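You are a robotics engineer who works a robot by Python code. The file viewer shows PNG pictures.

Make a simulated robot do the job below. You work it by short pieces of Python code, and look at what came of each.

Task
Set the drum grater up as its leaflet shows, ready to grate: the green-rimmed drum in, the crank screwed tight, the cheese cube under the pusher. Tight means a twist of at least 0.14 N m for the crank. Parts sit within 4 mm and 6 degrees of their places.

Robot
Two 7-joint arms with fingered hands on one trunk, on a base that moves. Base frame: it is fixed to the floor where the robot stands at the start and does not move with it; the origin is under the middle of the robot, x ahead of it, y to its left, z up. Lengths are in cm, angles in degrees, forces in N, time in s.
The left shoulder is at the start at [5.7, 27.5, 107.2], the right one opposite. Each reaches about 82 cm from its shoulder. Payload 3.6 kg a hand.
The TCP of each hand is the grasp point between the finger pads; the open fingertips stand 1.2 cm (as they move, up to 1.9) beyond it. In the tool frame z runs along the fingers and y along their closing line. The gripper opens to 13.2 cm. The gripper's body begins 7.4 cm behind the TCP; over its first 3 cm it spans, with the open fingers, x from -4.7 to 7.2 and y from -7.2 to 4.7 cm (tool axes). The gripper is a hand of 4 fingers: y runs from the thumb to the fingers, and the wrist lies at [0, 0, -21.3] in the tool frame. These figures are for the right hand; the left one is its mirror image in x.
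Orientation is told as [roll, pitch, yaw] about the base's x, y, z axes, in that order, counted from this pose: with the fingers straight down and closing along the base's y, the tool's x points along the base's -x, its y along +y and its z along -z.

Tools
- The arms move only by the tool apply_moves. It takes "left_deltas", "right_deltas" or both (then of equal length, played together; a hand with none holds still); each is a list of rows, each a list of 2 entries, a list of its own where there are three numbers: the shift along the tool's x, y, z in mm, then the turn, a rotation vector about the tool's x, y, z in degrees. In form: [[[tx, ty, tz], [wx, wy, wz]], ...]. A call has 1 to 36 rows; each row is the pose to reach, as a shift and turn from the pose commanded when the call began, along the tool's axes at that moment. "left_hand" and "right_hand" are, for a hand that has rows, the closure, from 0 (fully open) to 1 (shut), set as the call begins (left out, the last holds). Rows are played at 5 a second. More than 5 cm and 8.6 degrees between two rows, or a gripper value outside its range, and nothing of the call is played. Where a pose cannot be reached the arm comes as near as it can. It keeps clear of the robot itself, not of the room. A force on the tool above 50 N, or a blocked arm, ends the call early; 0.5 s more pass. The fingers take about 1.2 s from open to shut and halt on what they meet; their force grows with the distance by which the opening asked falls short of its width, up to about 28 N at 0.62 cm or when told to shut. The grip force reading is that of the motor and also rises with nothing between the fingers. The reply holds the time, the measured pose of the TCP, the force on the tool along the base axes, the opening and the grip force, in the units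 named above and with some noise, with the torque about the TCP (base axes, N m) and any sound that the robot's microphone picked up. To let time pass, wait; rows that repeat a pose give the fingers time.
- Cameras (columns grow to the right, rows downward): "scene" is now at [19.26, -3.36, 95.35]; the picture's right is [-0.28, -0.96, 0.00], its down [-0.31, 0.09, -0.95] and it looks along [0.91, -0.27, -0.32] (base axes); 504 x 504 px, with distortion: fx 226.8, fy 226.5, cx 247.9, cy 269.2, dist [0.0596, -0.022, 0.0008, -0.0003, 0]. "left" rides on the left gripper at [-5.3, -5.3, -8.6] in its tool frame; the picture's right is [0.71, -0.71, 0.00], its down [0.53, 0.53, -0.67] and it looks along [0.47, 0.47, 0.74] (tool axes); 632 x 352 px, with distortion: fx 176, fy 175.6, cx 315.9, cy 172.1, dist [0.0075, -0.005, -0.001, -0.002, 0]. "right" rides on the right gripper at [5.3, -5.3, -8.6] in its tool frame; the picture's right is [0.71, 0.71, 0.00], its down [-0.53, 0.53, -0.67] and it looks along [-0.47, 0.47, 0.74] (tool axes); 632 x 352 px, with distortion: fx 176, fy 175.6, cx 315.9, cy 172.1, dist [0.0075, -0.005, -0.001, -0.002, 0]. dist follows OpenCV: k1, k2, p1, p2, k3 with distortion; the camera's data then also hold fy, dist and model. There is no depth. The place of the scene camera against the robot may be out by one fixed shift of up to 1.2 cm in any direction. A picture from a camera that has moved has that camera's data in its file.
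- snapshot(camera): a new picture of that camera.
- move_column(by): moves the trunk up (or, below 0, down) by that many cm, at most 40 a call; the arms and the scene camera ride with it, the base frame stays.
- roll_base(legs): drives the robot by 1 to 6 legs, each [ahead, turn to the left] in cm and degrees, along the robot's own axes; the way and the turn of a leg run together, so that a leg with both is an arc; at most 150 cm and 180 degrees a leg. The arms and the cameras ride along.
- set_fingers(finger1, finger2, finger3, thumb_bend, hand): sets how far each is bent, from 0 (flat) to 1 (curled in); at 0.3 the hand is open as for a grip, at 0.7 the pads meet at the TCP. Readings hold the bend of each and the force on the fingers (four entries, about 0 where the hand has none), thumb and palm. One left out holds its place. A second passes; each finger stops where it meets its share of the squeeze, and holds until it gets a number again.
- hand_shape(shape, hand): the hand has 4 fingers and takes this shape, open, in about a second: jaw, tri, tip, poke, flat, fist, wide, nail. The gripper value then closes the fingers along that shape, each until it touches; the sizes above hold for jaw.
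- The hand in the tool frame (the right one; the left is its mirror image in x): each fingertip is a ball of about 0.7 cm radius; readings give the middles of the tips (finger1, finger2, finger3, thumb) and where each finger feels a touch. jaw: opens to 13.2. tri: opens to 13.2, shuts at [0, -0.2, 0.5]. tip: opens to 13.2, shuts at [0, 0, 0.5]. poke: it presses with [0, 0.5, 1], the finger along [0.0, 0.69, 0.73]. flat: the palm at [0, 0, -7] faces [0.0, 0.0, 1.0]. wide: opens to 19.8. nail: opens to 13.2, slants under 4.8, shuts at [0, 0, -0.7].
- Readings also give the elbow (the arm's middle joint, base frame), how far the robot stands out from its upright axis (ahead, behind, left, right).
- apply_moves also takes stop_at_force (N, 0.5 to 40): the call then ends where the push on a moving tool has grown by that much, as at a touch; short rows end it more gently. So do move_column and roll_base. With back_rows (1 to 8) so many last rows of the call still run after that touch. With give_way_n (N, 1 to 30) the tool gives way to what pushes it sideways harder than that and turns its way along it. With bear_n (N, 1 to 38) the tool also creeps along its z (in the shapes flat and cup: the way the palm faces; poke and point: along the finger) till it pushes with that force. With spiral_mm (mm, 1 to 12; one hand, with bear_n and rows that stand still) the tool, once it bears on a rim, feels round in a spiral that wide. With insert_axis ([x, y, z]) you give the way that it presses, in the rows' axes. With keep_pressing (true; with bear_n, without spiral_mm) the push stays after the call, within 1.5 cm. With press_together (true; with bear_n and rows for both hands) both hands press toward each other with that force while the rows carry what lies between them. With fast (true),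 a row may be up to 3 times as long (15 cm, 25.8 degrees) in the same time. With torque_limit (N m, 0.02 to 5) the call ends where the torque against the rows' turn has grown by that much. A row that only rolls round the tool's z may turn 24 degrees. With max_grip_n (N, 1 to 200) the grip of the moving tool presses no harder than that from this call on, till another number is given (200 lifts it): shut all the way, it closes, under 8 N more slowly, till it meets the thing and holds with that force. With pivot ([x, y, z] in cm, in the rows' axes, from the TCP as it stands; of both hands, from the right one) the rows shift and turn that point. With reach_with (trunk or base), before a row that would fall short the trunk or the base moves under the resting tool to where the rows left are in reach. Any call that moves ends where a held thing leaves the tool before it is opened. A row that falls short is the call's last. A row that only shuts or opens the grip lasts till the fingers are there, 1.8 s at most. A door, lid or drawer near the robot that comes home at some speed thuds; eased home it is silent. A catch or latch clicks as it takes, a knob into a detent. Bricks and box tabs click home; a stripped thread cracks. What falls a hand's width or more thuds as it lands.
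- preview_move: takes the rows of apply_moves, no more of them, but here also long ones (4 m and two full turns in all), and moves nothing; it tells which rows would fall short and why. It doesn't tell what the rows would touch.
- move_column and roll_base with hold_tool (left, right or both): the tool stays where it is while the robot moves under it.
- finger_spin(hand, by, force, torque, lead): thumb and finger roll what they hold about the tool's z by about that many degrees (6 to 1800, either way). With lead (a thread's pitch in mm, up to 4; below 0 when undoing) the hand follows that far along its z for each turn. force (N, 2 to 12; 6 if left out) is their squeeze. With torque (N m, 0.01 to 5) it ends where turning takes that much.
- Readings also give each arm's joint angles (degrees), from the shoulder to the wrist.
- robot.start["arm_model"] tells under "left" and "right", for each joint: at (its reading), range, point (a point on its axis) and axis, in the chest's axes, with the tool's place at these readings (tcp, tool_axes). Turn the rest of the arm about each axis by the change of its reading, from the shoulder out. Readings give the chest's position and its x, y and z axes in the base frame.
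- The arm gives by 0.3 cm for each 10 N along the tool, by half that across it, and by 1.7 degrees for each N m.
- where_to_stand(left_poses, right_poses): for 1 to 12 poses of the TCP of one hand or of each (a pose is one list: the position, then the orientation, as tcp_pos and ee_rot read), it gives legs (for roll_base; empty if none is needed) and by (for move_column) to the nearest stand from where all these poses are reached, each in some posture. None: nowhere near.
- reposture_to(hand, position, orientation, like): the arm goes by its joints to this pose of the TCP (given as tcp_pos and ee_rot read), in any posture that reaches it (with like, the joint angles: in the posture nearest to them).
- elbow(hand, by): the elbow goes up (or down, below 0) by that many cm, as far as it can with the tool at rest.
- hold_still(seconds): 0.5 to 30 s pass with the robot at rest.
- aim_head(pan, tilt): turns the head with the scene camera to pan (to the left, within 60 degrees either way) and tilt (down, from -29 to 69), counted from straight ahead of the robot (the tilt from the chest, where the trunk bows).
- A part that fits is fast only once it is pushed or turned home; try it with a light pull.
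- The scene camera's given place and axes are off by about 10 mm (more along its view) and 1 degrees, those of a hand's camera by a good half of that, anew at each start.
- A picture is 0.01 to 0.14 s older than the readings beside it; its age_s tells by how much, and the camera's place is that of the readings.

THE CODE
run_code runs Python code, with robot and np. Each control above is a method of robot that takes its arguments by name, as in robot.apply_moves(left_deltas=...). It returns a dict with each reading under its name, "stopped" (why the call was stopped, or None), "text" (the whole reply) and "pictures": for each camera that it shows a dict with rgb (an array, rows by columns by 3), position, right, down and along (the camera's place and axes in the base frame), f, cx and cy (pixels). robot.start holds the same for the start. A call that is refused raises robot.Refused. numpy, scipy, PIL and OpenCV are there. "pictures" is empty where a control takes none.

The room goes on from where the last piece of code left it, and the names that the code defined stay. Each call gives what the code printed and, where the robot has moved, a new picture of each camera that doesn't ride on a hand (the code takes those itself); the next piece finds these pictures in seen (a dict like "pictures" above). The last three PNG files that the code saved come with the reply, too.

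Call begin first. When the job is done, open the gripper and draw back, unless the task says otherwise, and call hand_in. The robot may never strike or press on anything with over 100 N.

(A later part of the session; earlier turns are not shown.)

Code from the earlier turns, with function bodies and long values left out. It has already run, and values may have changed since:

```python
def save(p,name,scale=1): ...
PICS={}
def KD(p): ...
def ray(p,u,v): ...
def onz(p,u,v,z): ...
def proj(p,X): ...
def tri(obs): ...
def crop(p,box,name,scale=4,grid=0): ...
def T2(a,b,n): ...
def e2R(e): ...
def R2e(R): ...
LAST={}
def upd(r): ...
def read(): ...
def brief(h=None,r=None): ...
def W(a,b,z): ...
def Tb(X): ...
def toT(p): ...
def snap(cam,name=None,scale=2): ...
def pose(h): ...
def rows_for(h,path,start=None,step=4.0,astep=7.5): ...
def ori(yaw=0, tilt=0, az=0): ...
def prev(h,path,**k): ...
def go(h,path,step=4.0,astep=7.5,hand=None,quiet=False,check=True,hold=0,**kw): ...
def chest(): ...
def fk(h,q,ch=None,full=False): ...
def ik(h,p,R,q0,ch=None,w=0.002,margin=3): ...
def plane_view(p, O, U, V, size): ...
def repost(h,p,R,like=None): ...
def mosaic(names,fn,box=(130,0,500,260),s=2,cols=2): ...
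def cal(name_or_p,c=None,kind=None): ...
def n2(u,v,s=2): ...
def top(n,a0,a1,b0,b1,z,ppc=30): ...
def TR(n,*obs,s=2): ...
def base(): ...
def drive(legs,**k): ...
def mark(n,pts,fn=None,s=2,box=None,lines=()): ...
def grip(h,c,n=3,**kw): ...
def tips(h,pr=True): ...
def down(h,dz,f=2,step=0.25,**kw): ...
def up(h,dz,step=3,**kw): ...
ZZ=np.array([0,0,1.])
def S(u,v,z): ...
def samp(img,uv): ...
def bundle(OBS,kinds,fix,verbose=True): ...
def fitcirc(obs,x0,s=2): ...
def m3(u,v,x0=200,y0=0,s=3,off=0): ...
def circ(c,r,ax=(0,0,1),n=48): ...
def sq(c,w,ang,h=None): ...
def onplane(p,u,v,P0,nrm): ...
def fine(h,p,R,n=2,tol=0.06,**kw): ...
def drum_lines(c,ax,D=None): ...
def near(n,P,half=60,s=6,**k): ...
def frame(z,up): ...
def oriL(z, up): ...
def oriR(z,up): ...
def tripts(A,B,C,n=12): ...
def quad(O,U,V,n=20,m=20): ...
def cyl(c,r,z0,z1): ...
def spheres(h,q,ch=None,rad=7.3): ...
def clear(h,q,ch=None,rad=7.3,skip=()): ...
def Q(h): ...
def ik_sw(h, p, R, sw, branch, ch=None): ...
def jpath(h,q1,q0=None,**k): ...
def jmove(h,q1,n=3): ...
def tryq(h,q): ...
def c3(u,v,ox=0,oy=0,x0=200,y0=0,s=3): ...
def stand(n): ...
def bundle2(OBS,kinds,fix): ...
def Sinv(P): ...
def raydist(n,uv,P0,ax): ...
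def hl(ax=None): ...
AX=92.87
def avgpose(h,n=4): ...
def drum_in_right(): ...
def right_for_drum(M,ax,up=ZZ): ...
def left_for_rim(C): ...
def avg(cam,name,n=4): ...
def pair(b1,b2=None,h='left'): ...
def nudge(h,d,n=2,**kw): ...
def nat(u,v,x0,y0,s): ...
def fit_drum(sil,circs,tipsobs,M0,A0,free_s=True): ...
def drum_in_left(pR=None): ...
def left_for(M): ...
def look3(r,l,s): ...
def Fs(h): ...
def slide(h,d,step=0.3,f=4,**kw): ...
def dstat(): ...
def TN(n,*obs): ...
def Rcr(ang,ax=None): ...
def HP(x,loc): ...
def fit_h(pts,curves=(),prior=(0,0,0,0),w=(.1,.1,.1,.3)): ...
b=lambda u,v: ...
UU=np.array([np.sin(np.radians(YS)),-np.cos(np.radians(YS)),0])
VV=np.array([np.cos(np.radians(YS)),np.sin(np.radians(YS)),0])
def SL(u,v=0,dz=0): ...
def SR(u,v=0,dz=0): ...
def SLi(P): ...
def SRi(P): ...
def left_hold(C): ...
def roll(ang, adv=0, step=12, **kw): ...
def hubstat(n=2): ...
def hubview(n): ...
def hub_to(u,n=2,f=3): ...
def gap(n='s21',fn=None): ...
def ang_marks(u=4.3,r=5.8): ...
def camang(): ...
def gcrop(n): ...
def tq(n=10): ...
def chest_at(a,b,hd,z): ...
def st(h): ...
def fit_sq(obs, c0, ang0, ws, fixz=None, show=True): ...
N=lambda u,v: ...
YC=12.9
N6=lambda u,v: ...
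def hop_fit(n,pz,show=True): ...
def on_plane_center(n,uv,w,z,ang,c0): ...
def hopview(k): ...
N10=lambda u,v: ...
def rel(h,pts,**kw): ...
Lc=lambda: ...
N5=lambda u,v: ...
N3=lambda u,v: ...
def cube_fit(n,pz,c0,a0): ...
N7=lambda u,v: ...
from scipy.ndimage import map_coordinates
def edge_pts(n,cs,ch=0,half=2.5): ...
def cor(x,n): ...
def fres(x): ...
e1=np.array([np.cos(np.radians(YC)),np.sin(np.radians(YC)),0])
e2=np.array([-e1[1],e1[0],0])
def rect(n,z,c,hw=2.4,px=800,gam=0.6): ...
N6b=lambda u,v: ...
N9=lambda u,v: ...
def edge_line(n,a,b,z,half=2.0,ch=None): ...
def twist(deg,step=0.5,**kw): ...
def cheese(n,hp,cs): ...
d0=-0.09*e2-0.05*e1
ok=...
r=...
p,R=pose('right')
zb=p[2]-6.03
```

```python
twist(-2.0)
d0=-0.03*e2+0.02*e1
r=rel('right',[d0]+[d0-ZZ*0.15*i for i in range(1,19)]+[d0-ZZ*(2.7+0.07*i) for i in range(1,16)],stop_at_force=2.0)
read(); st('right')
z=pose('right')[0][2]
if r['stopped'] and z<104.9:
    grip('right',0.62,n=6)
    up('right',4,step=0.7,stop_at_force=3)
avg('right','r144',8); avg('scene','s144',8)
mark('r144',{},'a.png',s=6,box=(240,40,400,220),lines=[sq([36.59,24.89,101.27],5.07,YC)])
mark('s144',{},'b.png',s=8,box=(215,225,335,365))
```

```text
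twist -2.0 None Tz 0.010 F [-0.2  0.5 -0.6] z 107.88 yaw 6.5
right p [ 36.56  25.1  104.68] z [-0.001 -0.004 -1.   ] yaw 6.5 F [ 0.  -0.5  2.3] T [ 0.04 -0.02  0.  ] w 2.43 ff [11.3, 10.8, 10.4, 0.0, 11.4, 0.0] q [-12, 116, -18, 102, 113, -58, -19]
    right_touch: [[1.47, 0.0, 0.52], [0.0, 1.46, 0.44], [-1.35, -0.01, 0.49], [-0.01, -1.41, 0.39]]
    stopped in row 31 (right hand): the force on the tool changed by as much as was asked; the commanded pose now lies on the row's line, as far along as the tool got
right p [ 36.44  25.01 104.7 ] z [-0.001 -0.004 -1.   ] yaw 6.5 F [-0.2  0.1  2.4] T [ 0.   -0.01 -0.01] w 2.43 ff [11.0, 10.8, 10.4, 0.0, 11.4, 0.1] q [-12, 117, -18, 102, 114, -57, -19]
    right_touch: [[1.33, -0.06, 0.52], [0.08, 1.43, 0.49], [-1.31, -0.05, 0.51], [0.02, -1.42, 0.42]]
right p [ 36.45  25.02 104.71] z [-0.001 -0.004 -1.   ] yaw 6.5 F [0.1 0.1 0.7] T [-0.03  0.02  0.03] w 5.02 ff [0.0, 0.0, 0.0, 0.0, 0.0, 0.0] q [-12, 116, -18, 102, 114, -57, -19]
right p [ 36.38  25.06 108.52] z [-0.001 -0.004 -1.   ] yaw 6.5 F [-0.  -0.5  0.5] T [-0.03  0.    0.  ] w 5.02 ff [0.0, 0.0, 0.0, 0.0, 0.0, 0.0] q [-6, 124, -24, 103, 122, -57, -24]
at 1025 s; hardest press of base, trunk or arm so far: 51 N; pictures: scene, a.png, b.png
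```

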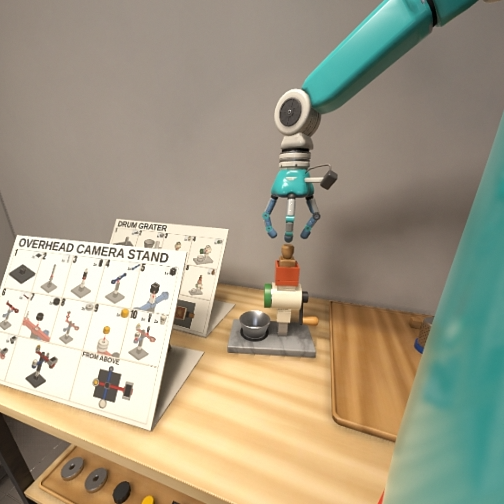

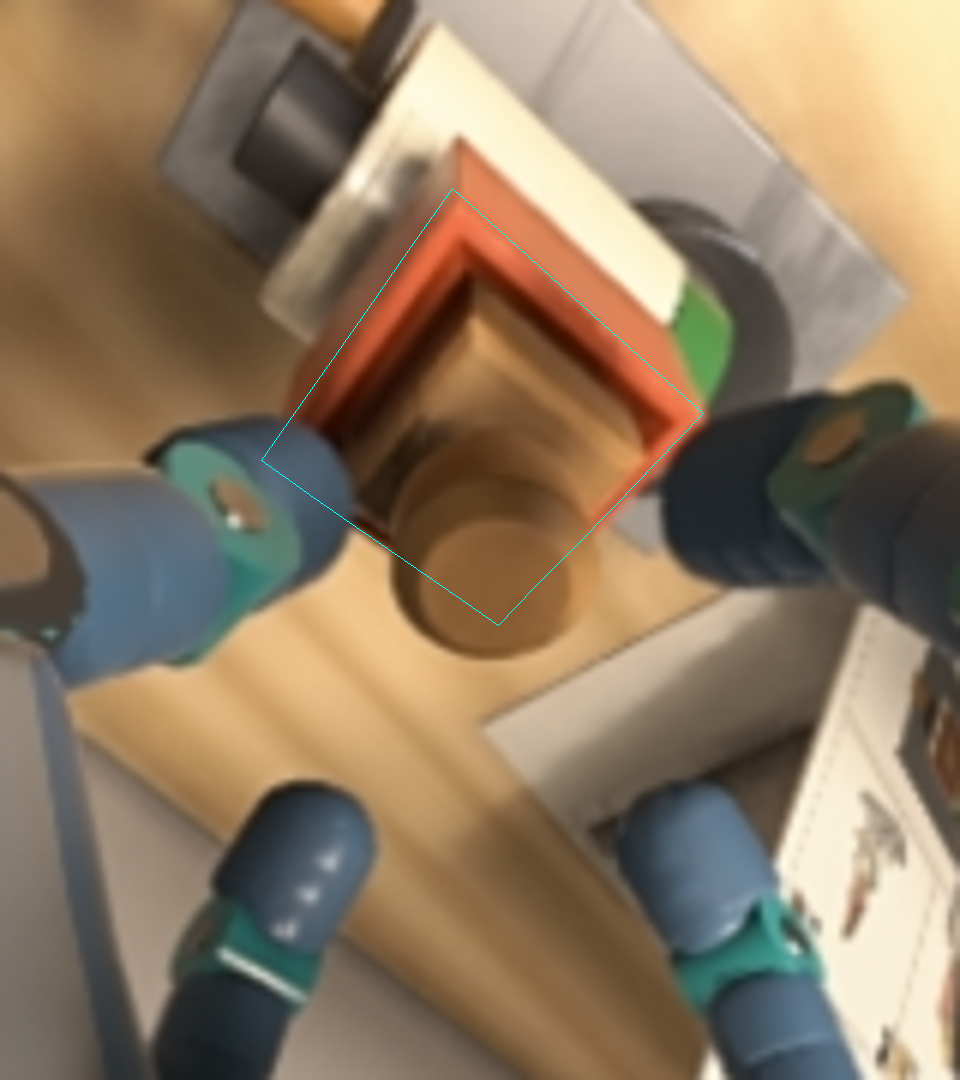

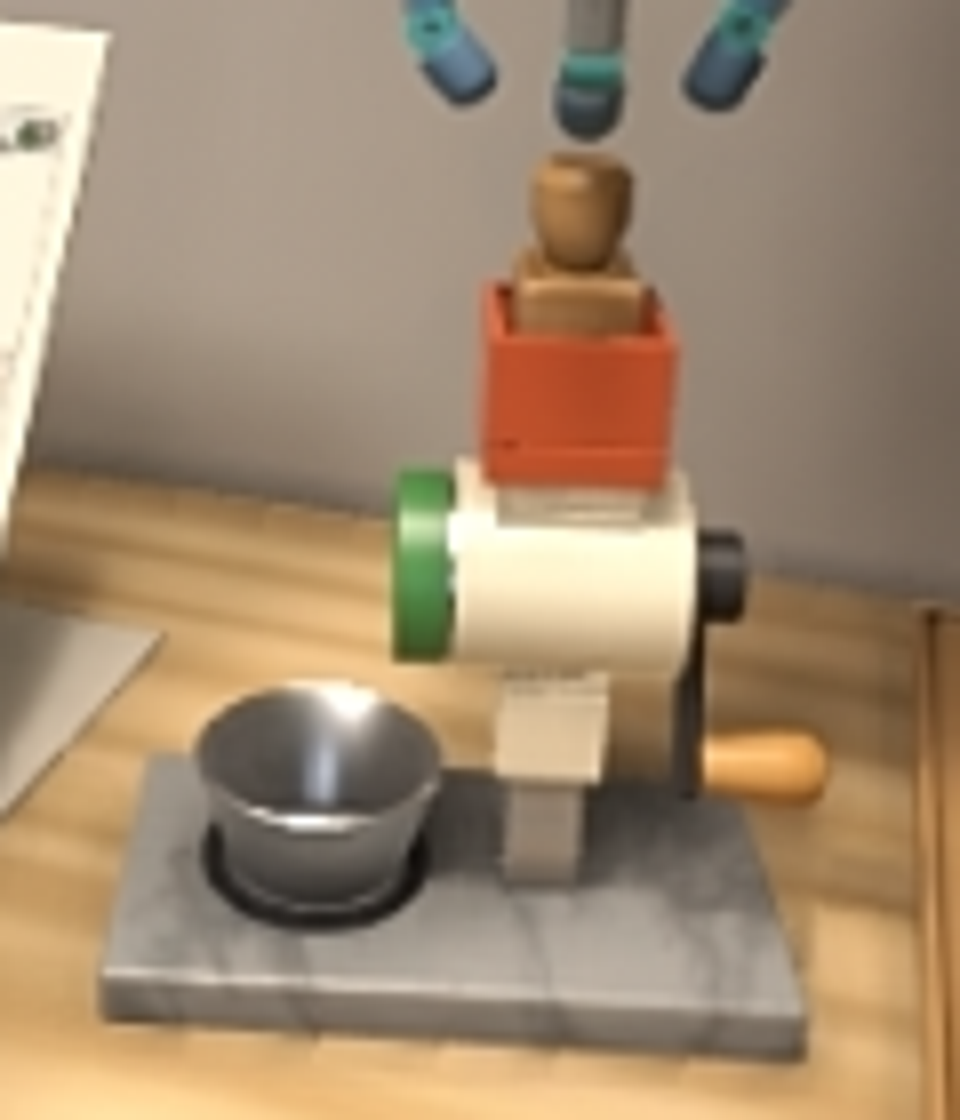

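```python
go('right',[(np.r_[36.5,24.5,113],ori(8)),(np.array([34,12,111.]),ori(-20))],step=2)
go('right',[(np.array([31,8,106.]),ori(13))],step=2)
r=upd(robot.hand_shape(shape='jaw',hand='left')); 
grip('right',0.0,n=4); st('left')
r=upd(robot.hold_still(seconds=3)); st('right')
avg('right','r145',8); avg('scene','s145',8)
mark('r145',{},'a.png',s=2)
mark('s145',{},'b.png',s=8,box=(215,225,335,365))
print(LAST['text'])
```

```text
right p [ 34.09  11.99 110.96] z [ 0.004  0.006 -1.   ] yaw -20.2 F [ 0.8 -0.1 -0.6] T [ 0.01 -0.01  0.01] w 5.02 ff [0.0, 0.1, 0.0, 0.0, 0.0, 0.0] q [23, 144, -69, 121, 131, -45, -16]
right p [ 31.01   7.88 106.25] z [-0.005  0.001 -1.   ] yaw 13.1 F [ 0.3 -1.2  0.2] T [-0.02  0.    0.01] w 5.02 ff [0.0, 0.0, 0.0, 0.1, 0.1, 0.1] q [29, 143, -82, 129, 120, -36, -44]
right p [ 31.05   7.92 106.28] z [-0.005 -0.003 -1.   ] yaw 12.8 F [ 0.  -0.  -0.1] T [-0.02 -0.03 -0.02] w 13.16 ff [0.0, 0.0, 0.0, 0.0, 0.0, 0.0] q [29, 143, -82, 129, 120, -37, -44]
left p [-39.54  66.63 143.23] z [-0.114  0.921  0.372] yaw 88.8 F [ 0.2 -0.1 -0.1] T [ 0.04  0.   -0.02] w 13.19 ff [0.1, 0.0, 0.1, 0.0, 0.1, 0.0] q [53, 25, -23, 121, 144, 81, -28]
right p [ 31.05   7.92 106.28] z [-0.005 -0.003 -1.   ] yaw 12.8 F [ 0.  -0.1 -0.2] T [ 0.   -0.01  0.  ] w 13.16 ff [0.0, 0.1, 0.0, 0.0, 0.1, 0.1] q [29, 143, -82, 129, 120, -37, -44]
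time: 1034.4
left_tcp_pos: [30.9, 60.27, 143.23]
left_ee_rot: [-137.9, -59.9, -146.0]
left_ft_force: [-0.5, -0.5, 0.2]
left_mean force: [-0.03, 0.05, 0.02]
left_wrist_torque: [-0.02, -0.01, -0.06]
left_grip_width: 13.19
left_finger_force: 0.1
left_shape: jaw
left_bend: [0.3, 0.3, 0.3, 0.3]
left_finger forces: [0.0, 0.0, 0.0, 0.0, 0.0, 0.1]
left_fingertips: [[-7.29, 0.02, 0.41], [0.03, 7.26, 0.47], [7.29, 0.11, 0.53], [0.02, -7.14, 0.55]]
left_joint angles: [53.4, 25.4, -23.0, 121.4, 143.5, 80.7, -27.6]
left_elbow: [8.37, 45.12, 114.56]
right_tcp_pos: [81.51, -16.34, 106.28]
right_ee_rot: [-0.1, 0.3, -4.0]
right_ft_force: [-1.0, 0.9, 0.0]
right_mean force: [-0.01, -0.07, -0.24]
right_wrist_torque: [0.0, -0.01, 0.0]
right_grip_width: 13.16
right_finger_force: 0.0
right_shape: jaw
right_bend: [0.3, 0.3, 0.3, 0.3]
right_finger forces: [0.0, 0.1, 0.0, 0.0, 0.1, 0.1]
right_fingertips: [[7.35, 0.06, 0.53], [0.02, 7.3, 0.55], [-7.3, 0.0, 0.47], [-0.02, -7.25, 0.51]]
right_joint angles: [28.6, 143.2, -82.2, 129.2, 119.5, -36.6, -43.8]
right_elbow: [66.32, -26.98, 149.97]
trunk travel left (down, up): [-55.8, 11.7]
robot x, y, heading: [24.83, 1.04, 60.9]
stands out: [59.1, 25.3, 43.0, 65.4]
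chest position: [25.02, 1.37, 128.08]
chest axes: [[0.4874, 0.8732, -0.004], [-0.8732, 0.4874, 0.0], [0.002, 0.0035, 1.0]]
head pan, tilt: [-60.0, 20.0]
hardest press of base, trunk or arm so far: 51 N
stops so far: 1
at 1034 s; hardest press of base, trunk or arm so far: 51 N; pictures: scene, a.png, b.png
```

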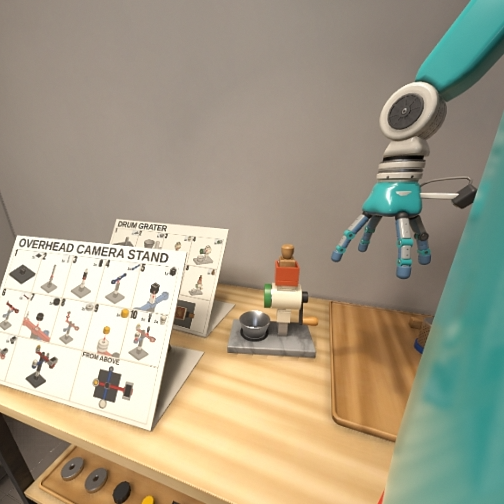

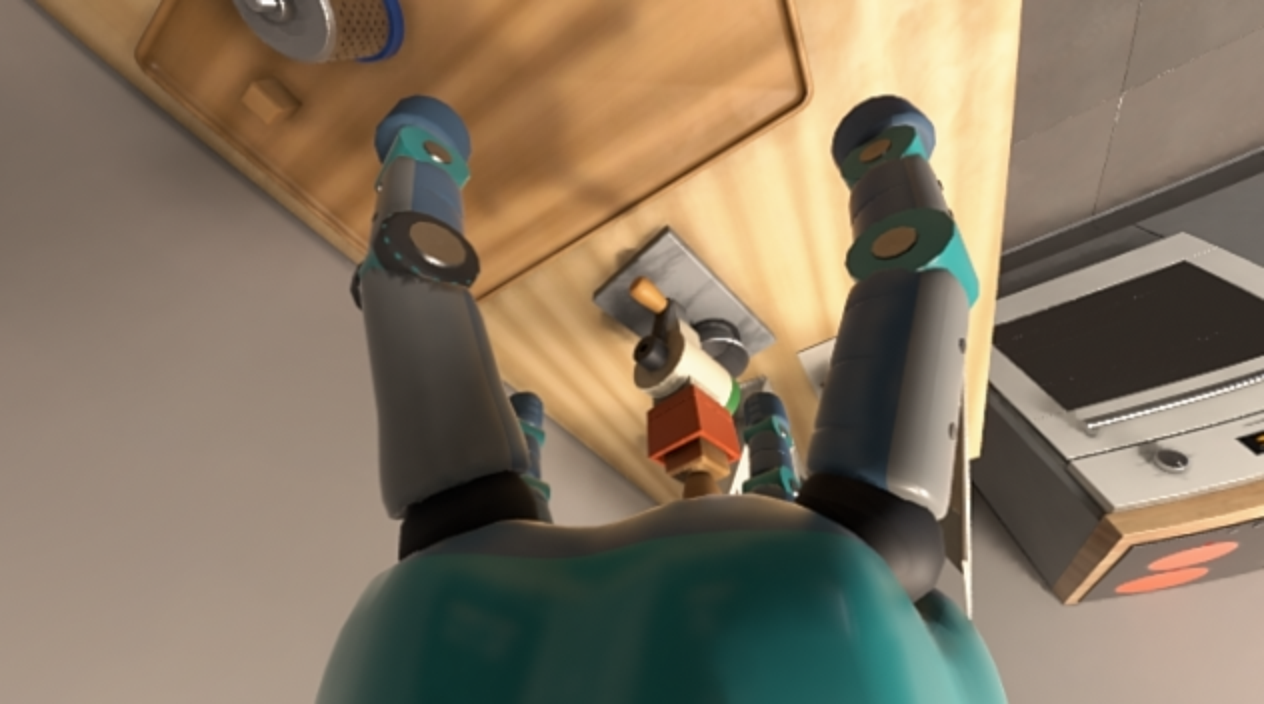

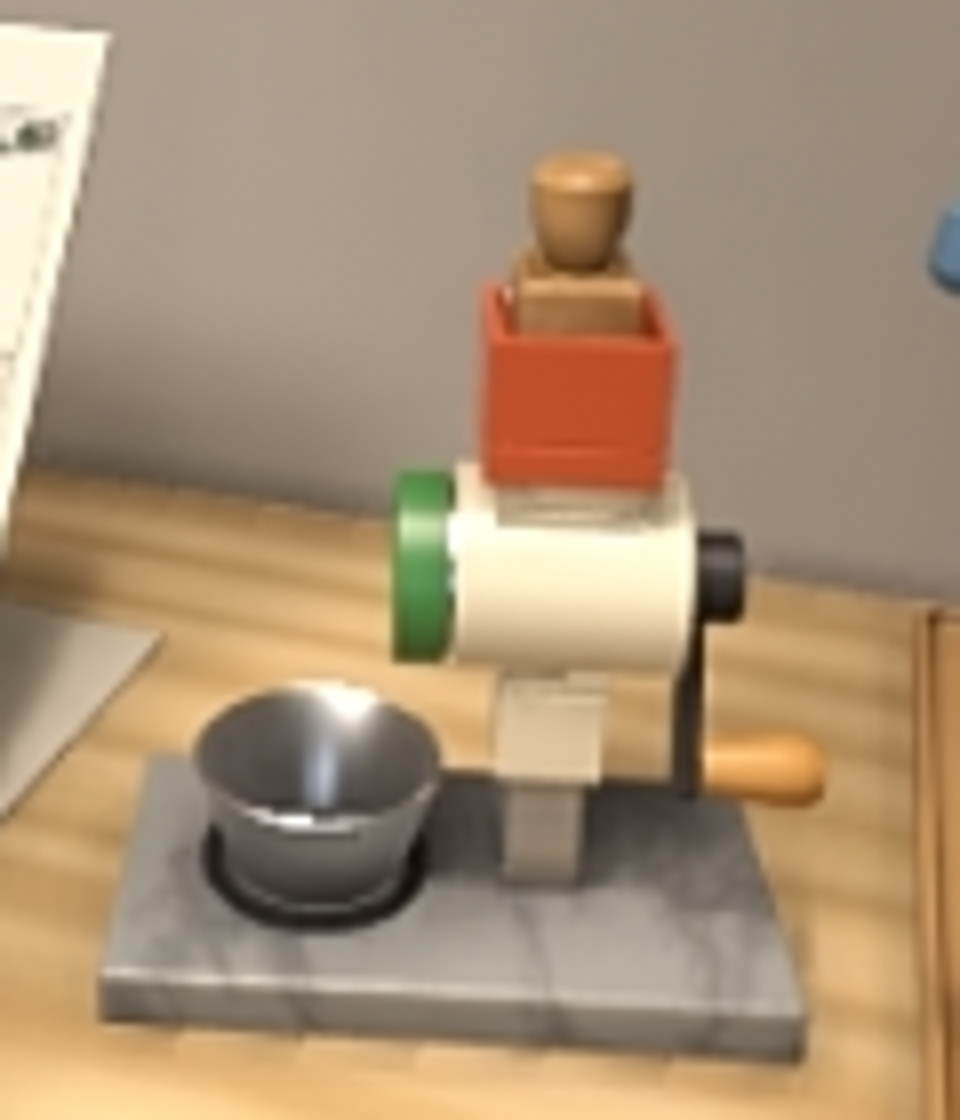

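```python
CCx=np.array([36.5,24.98])
for ang in (-35,-15,0,15):
    us=np.arange(-5.2,-2.4,0.1); P=np.array([np.r_[CCx,AX]+u*UU+3.05*(np.sin(np.radians(ang))*VV+np.cos(np.radians(ang))*ZZ) for u in us]); uv=proj(cal('r113'),P); im=PICS['r113']['rgb']
    c=np.stack([map_coordinates(im[...,k],[uv[:,1],uv[:,0]],order=1) for k in range(3)],1)
    print(ang,' '.join('%.1f:%d/%d'%(u,r,g) for u,(r,g,b) in zip(us,c) if -3.9<u<-2.7))
mark('r113',{},'a.png',s=12,box=(305,25,395,125))
```

```text
-35 -3.8:99/159 -3.7:100/160 -3.6:101/161 -3.5:103/158 -3.4:111/148 -3.3:113/124 -3.2:144/140 -3.1:230/226 -3.0:254/253 -2.9:254/253 -2.8:254/252 -2.7:254/252
-15 -3.8:138/167 -3.7:143/171 -3.6:145/171 -3.5:144/165 -3.4:193/206 -3.3:250/252 -3.2:254/254 -3.1:253/251 -3.0:254/253 -2.9:254/254 -2.8:254/253 -2.7:254/253
0 -3.8:66/115 -3.7:65/113 -3.6:66/112 -3.5:68/109 -3.4:66/92 -3.3:57/62 -3.2:105/94 -3.1:213/193 -3.0:242/217 -2.9:240/214 -2.8:240/215 -2.7:240/214
15 -3.8:63/108 -3.7:63/107 -3.6:63/106 -3.5:64/103 -3.4:59/84 -3.3:47/53 -3.2:89/79 -3.1:176/157 -3.0:207/183 -2.9:203/179 -2.8:202/177 -2.7:201/176
at 1034 s; hardest press of base, trunk or arm so far: 51 N; pictures: a.png
```

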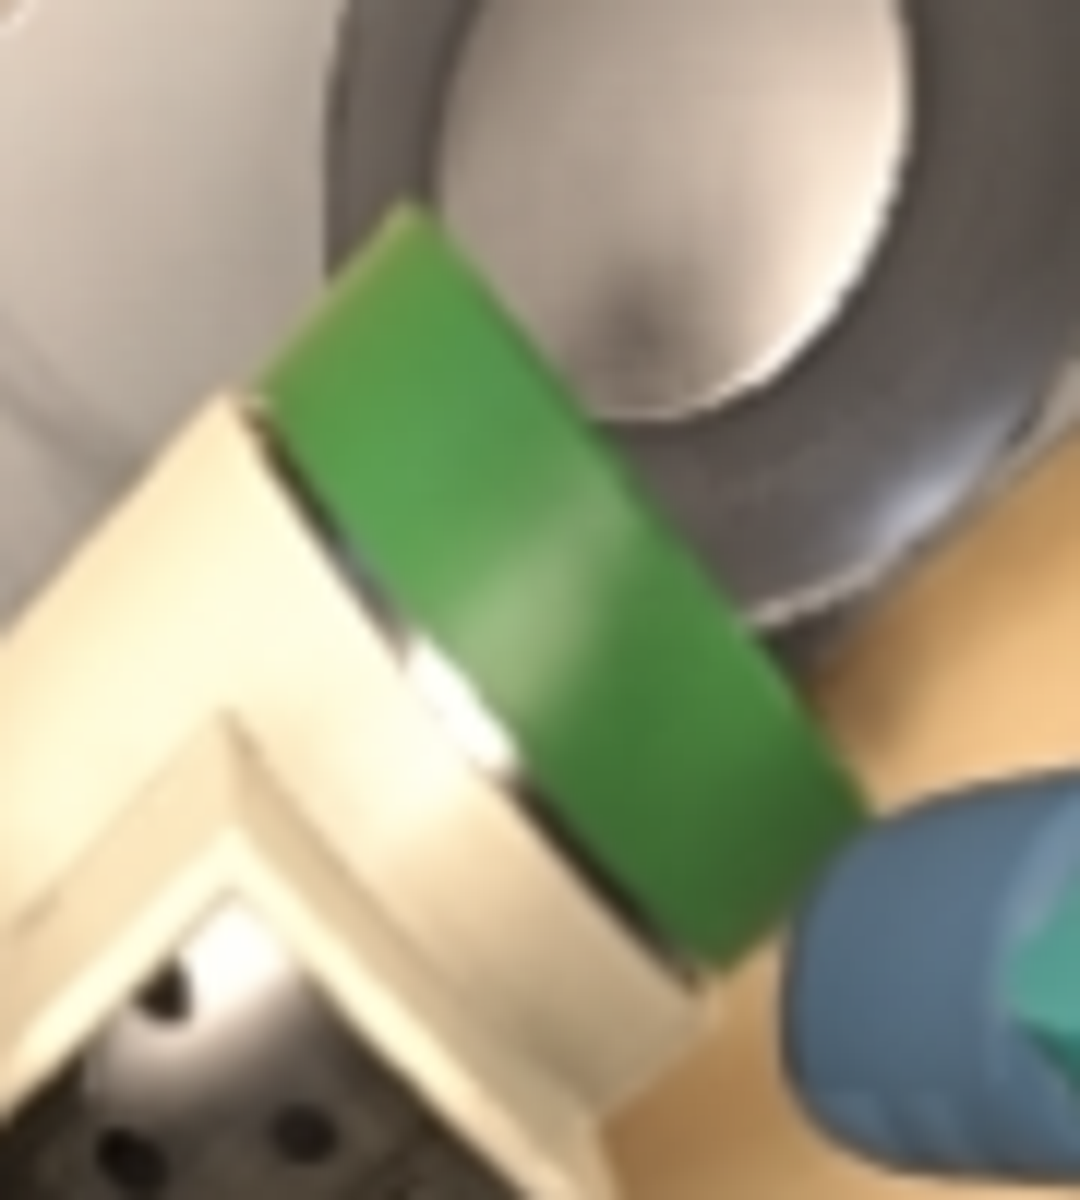

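Request:
hand_in()

```text
Handed in.
```

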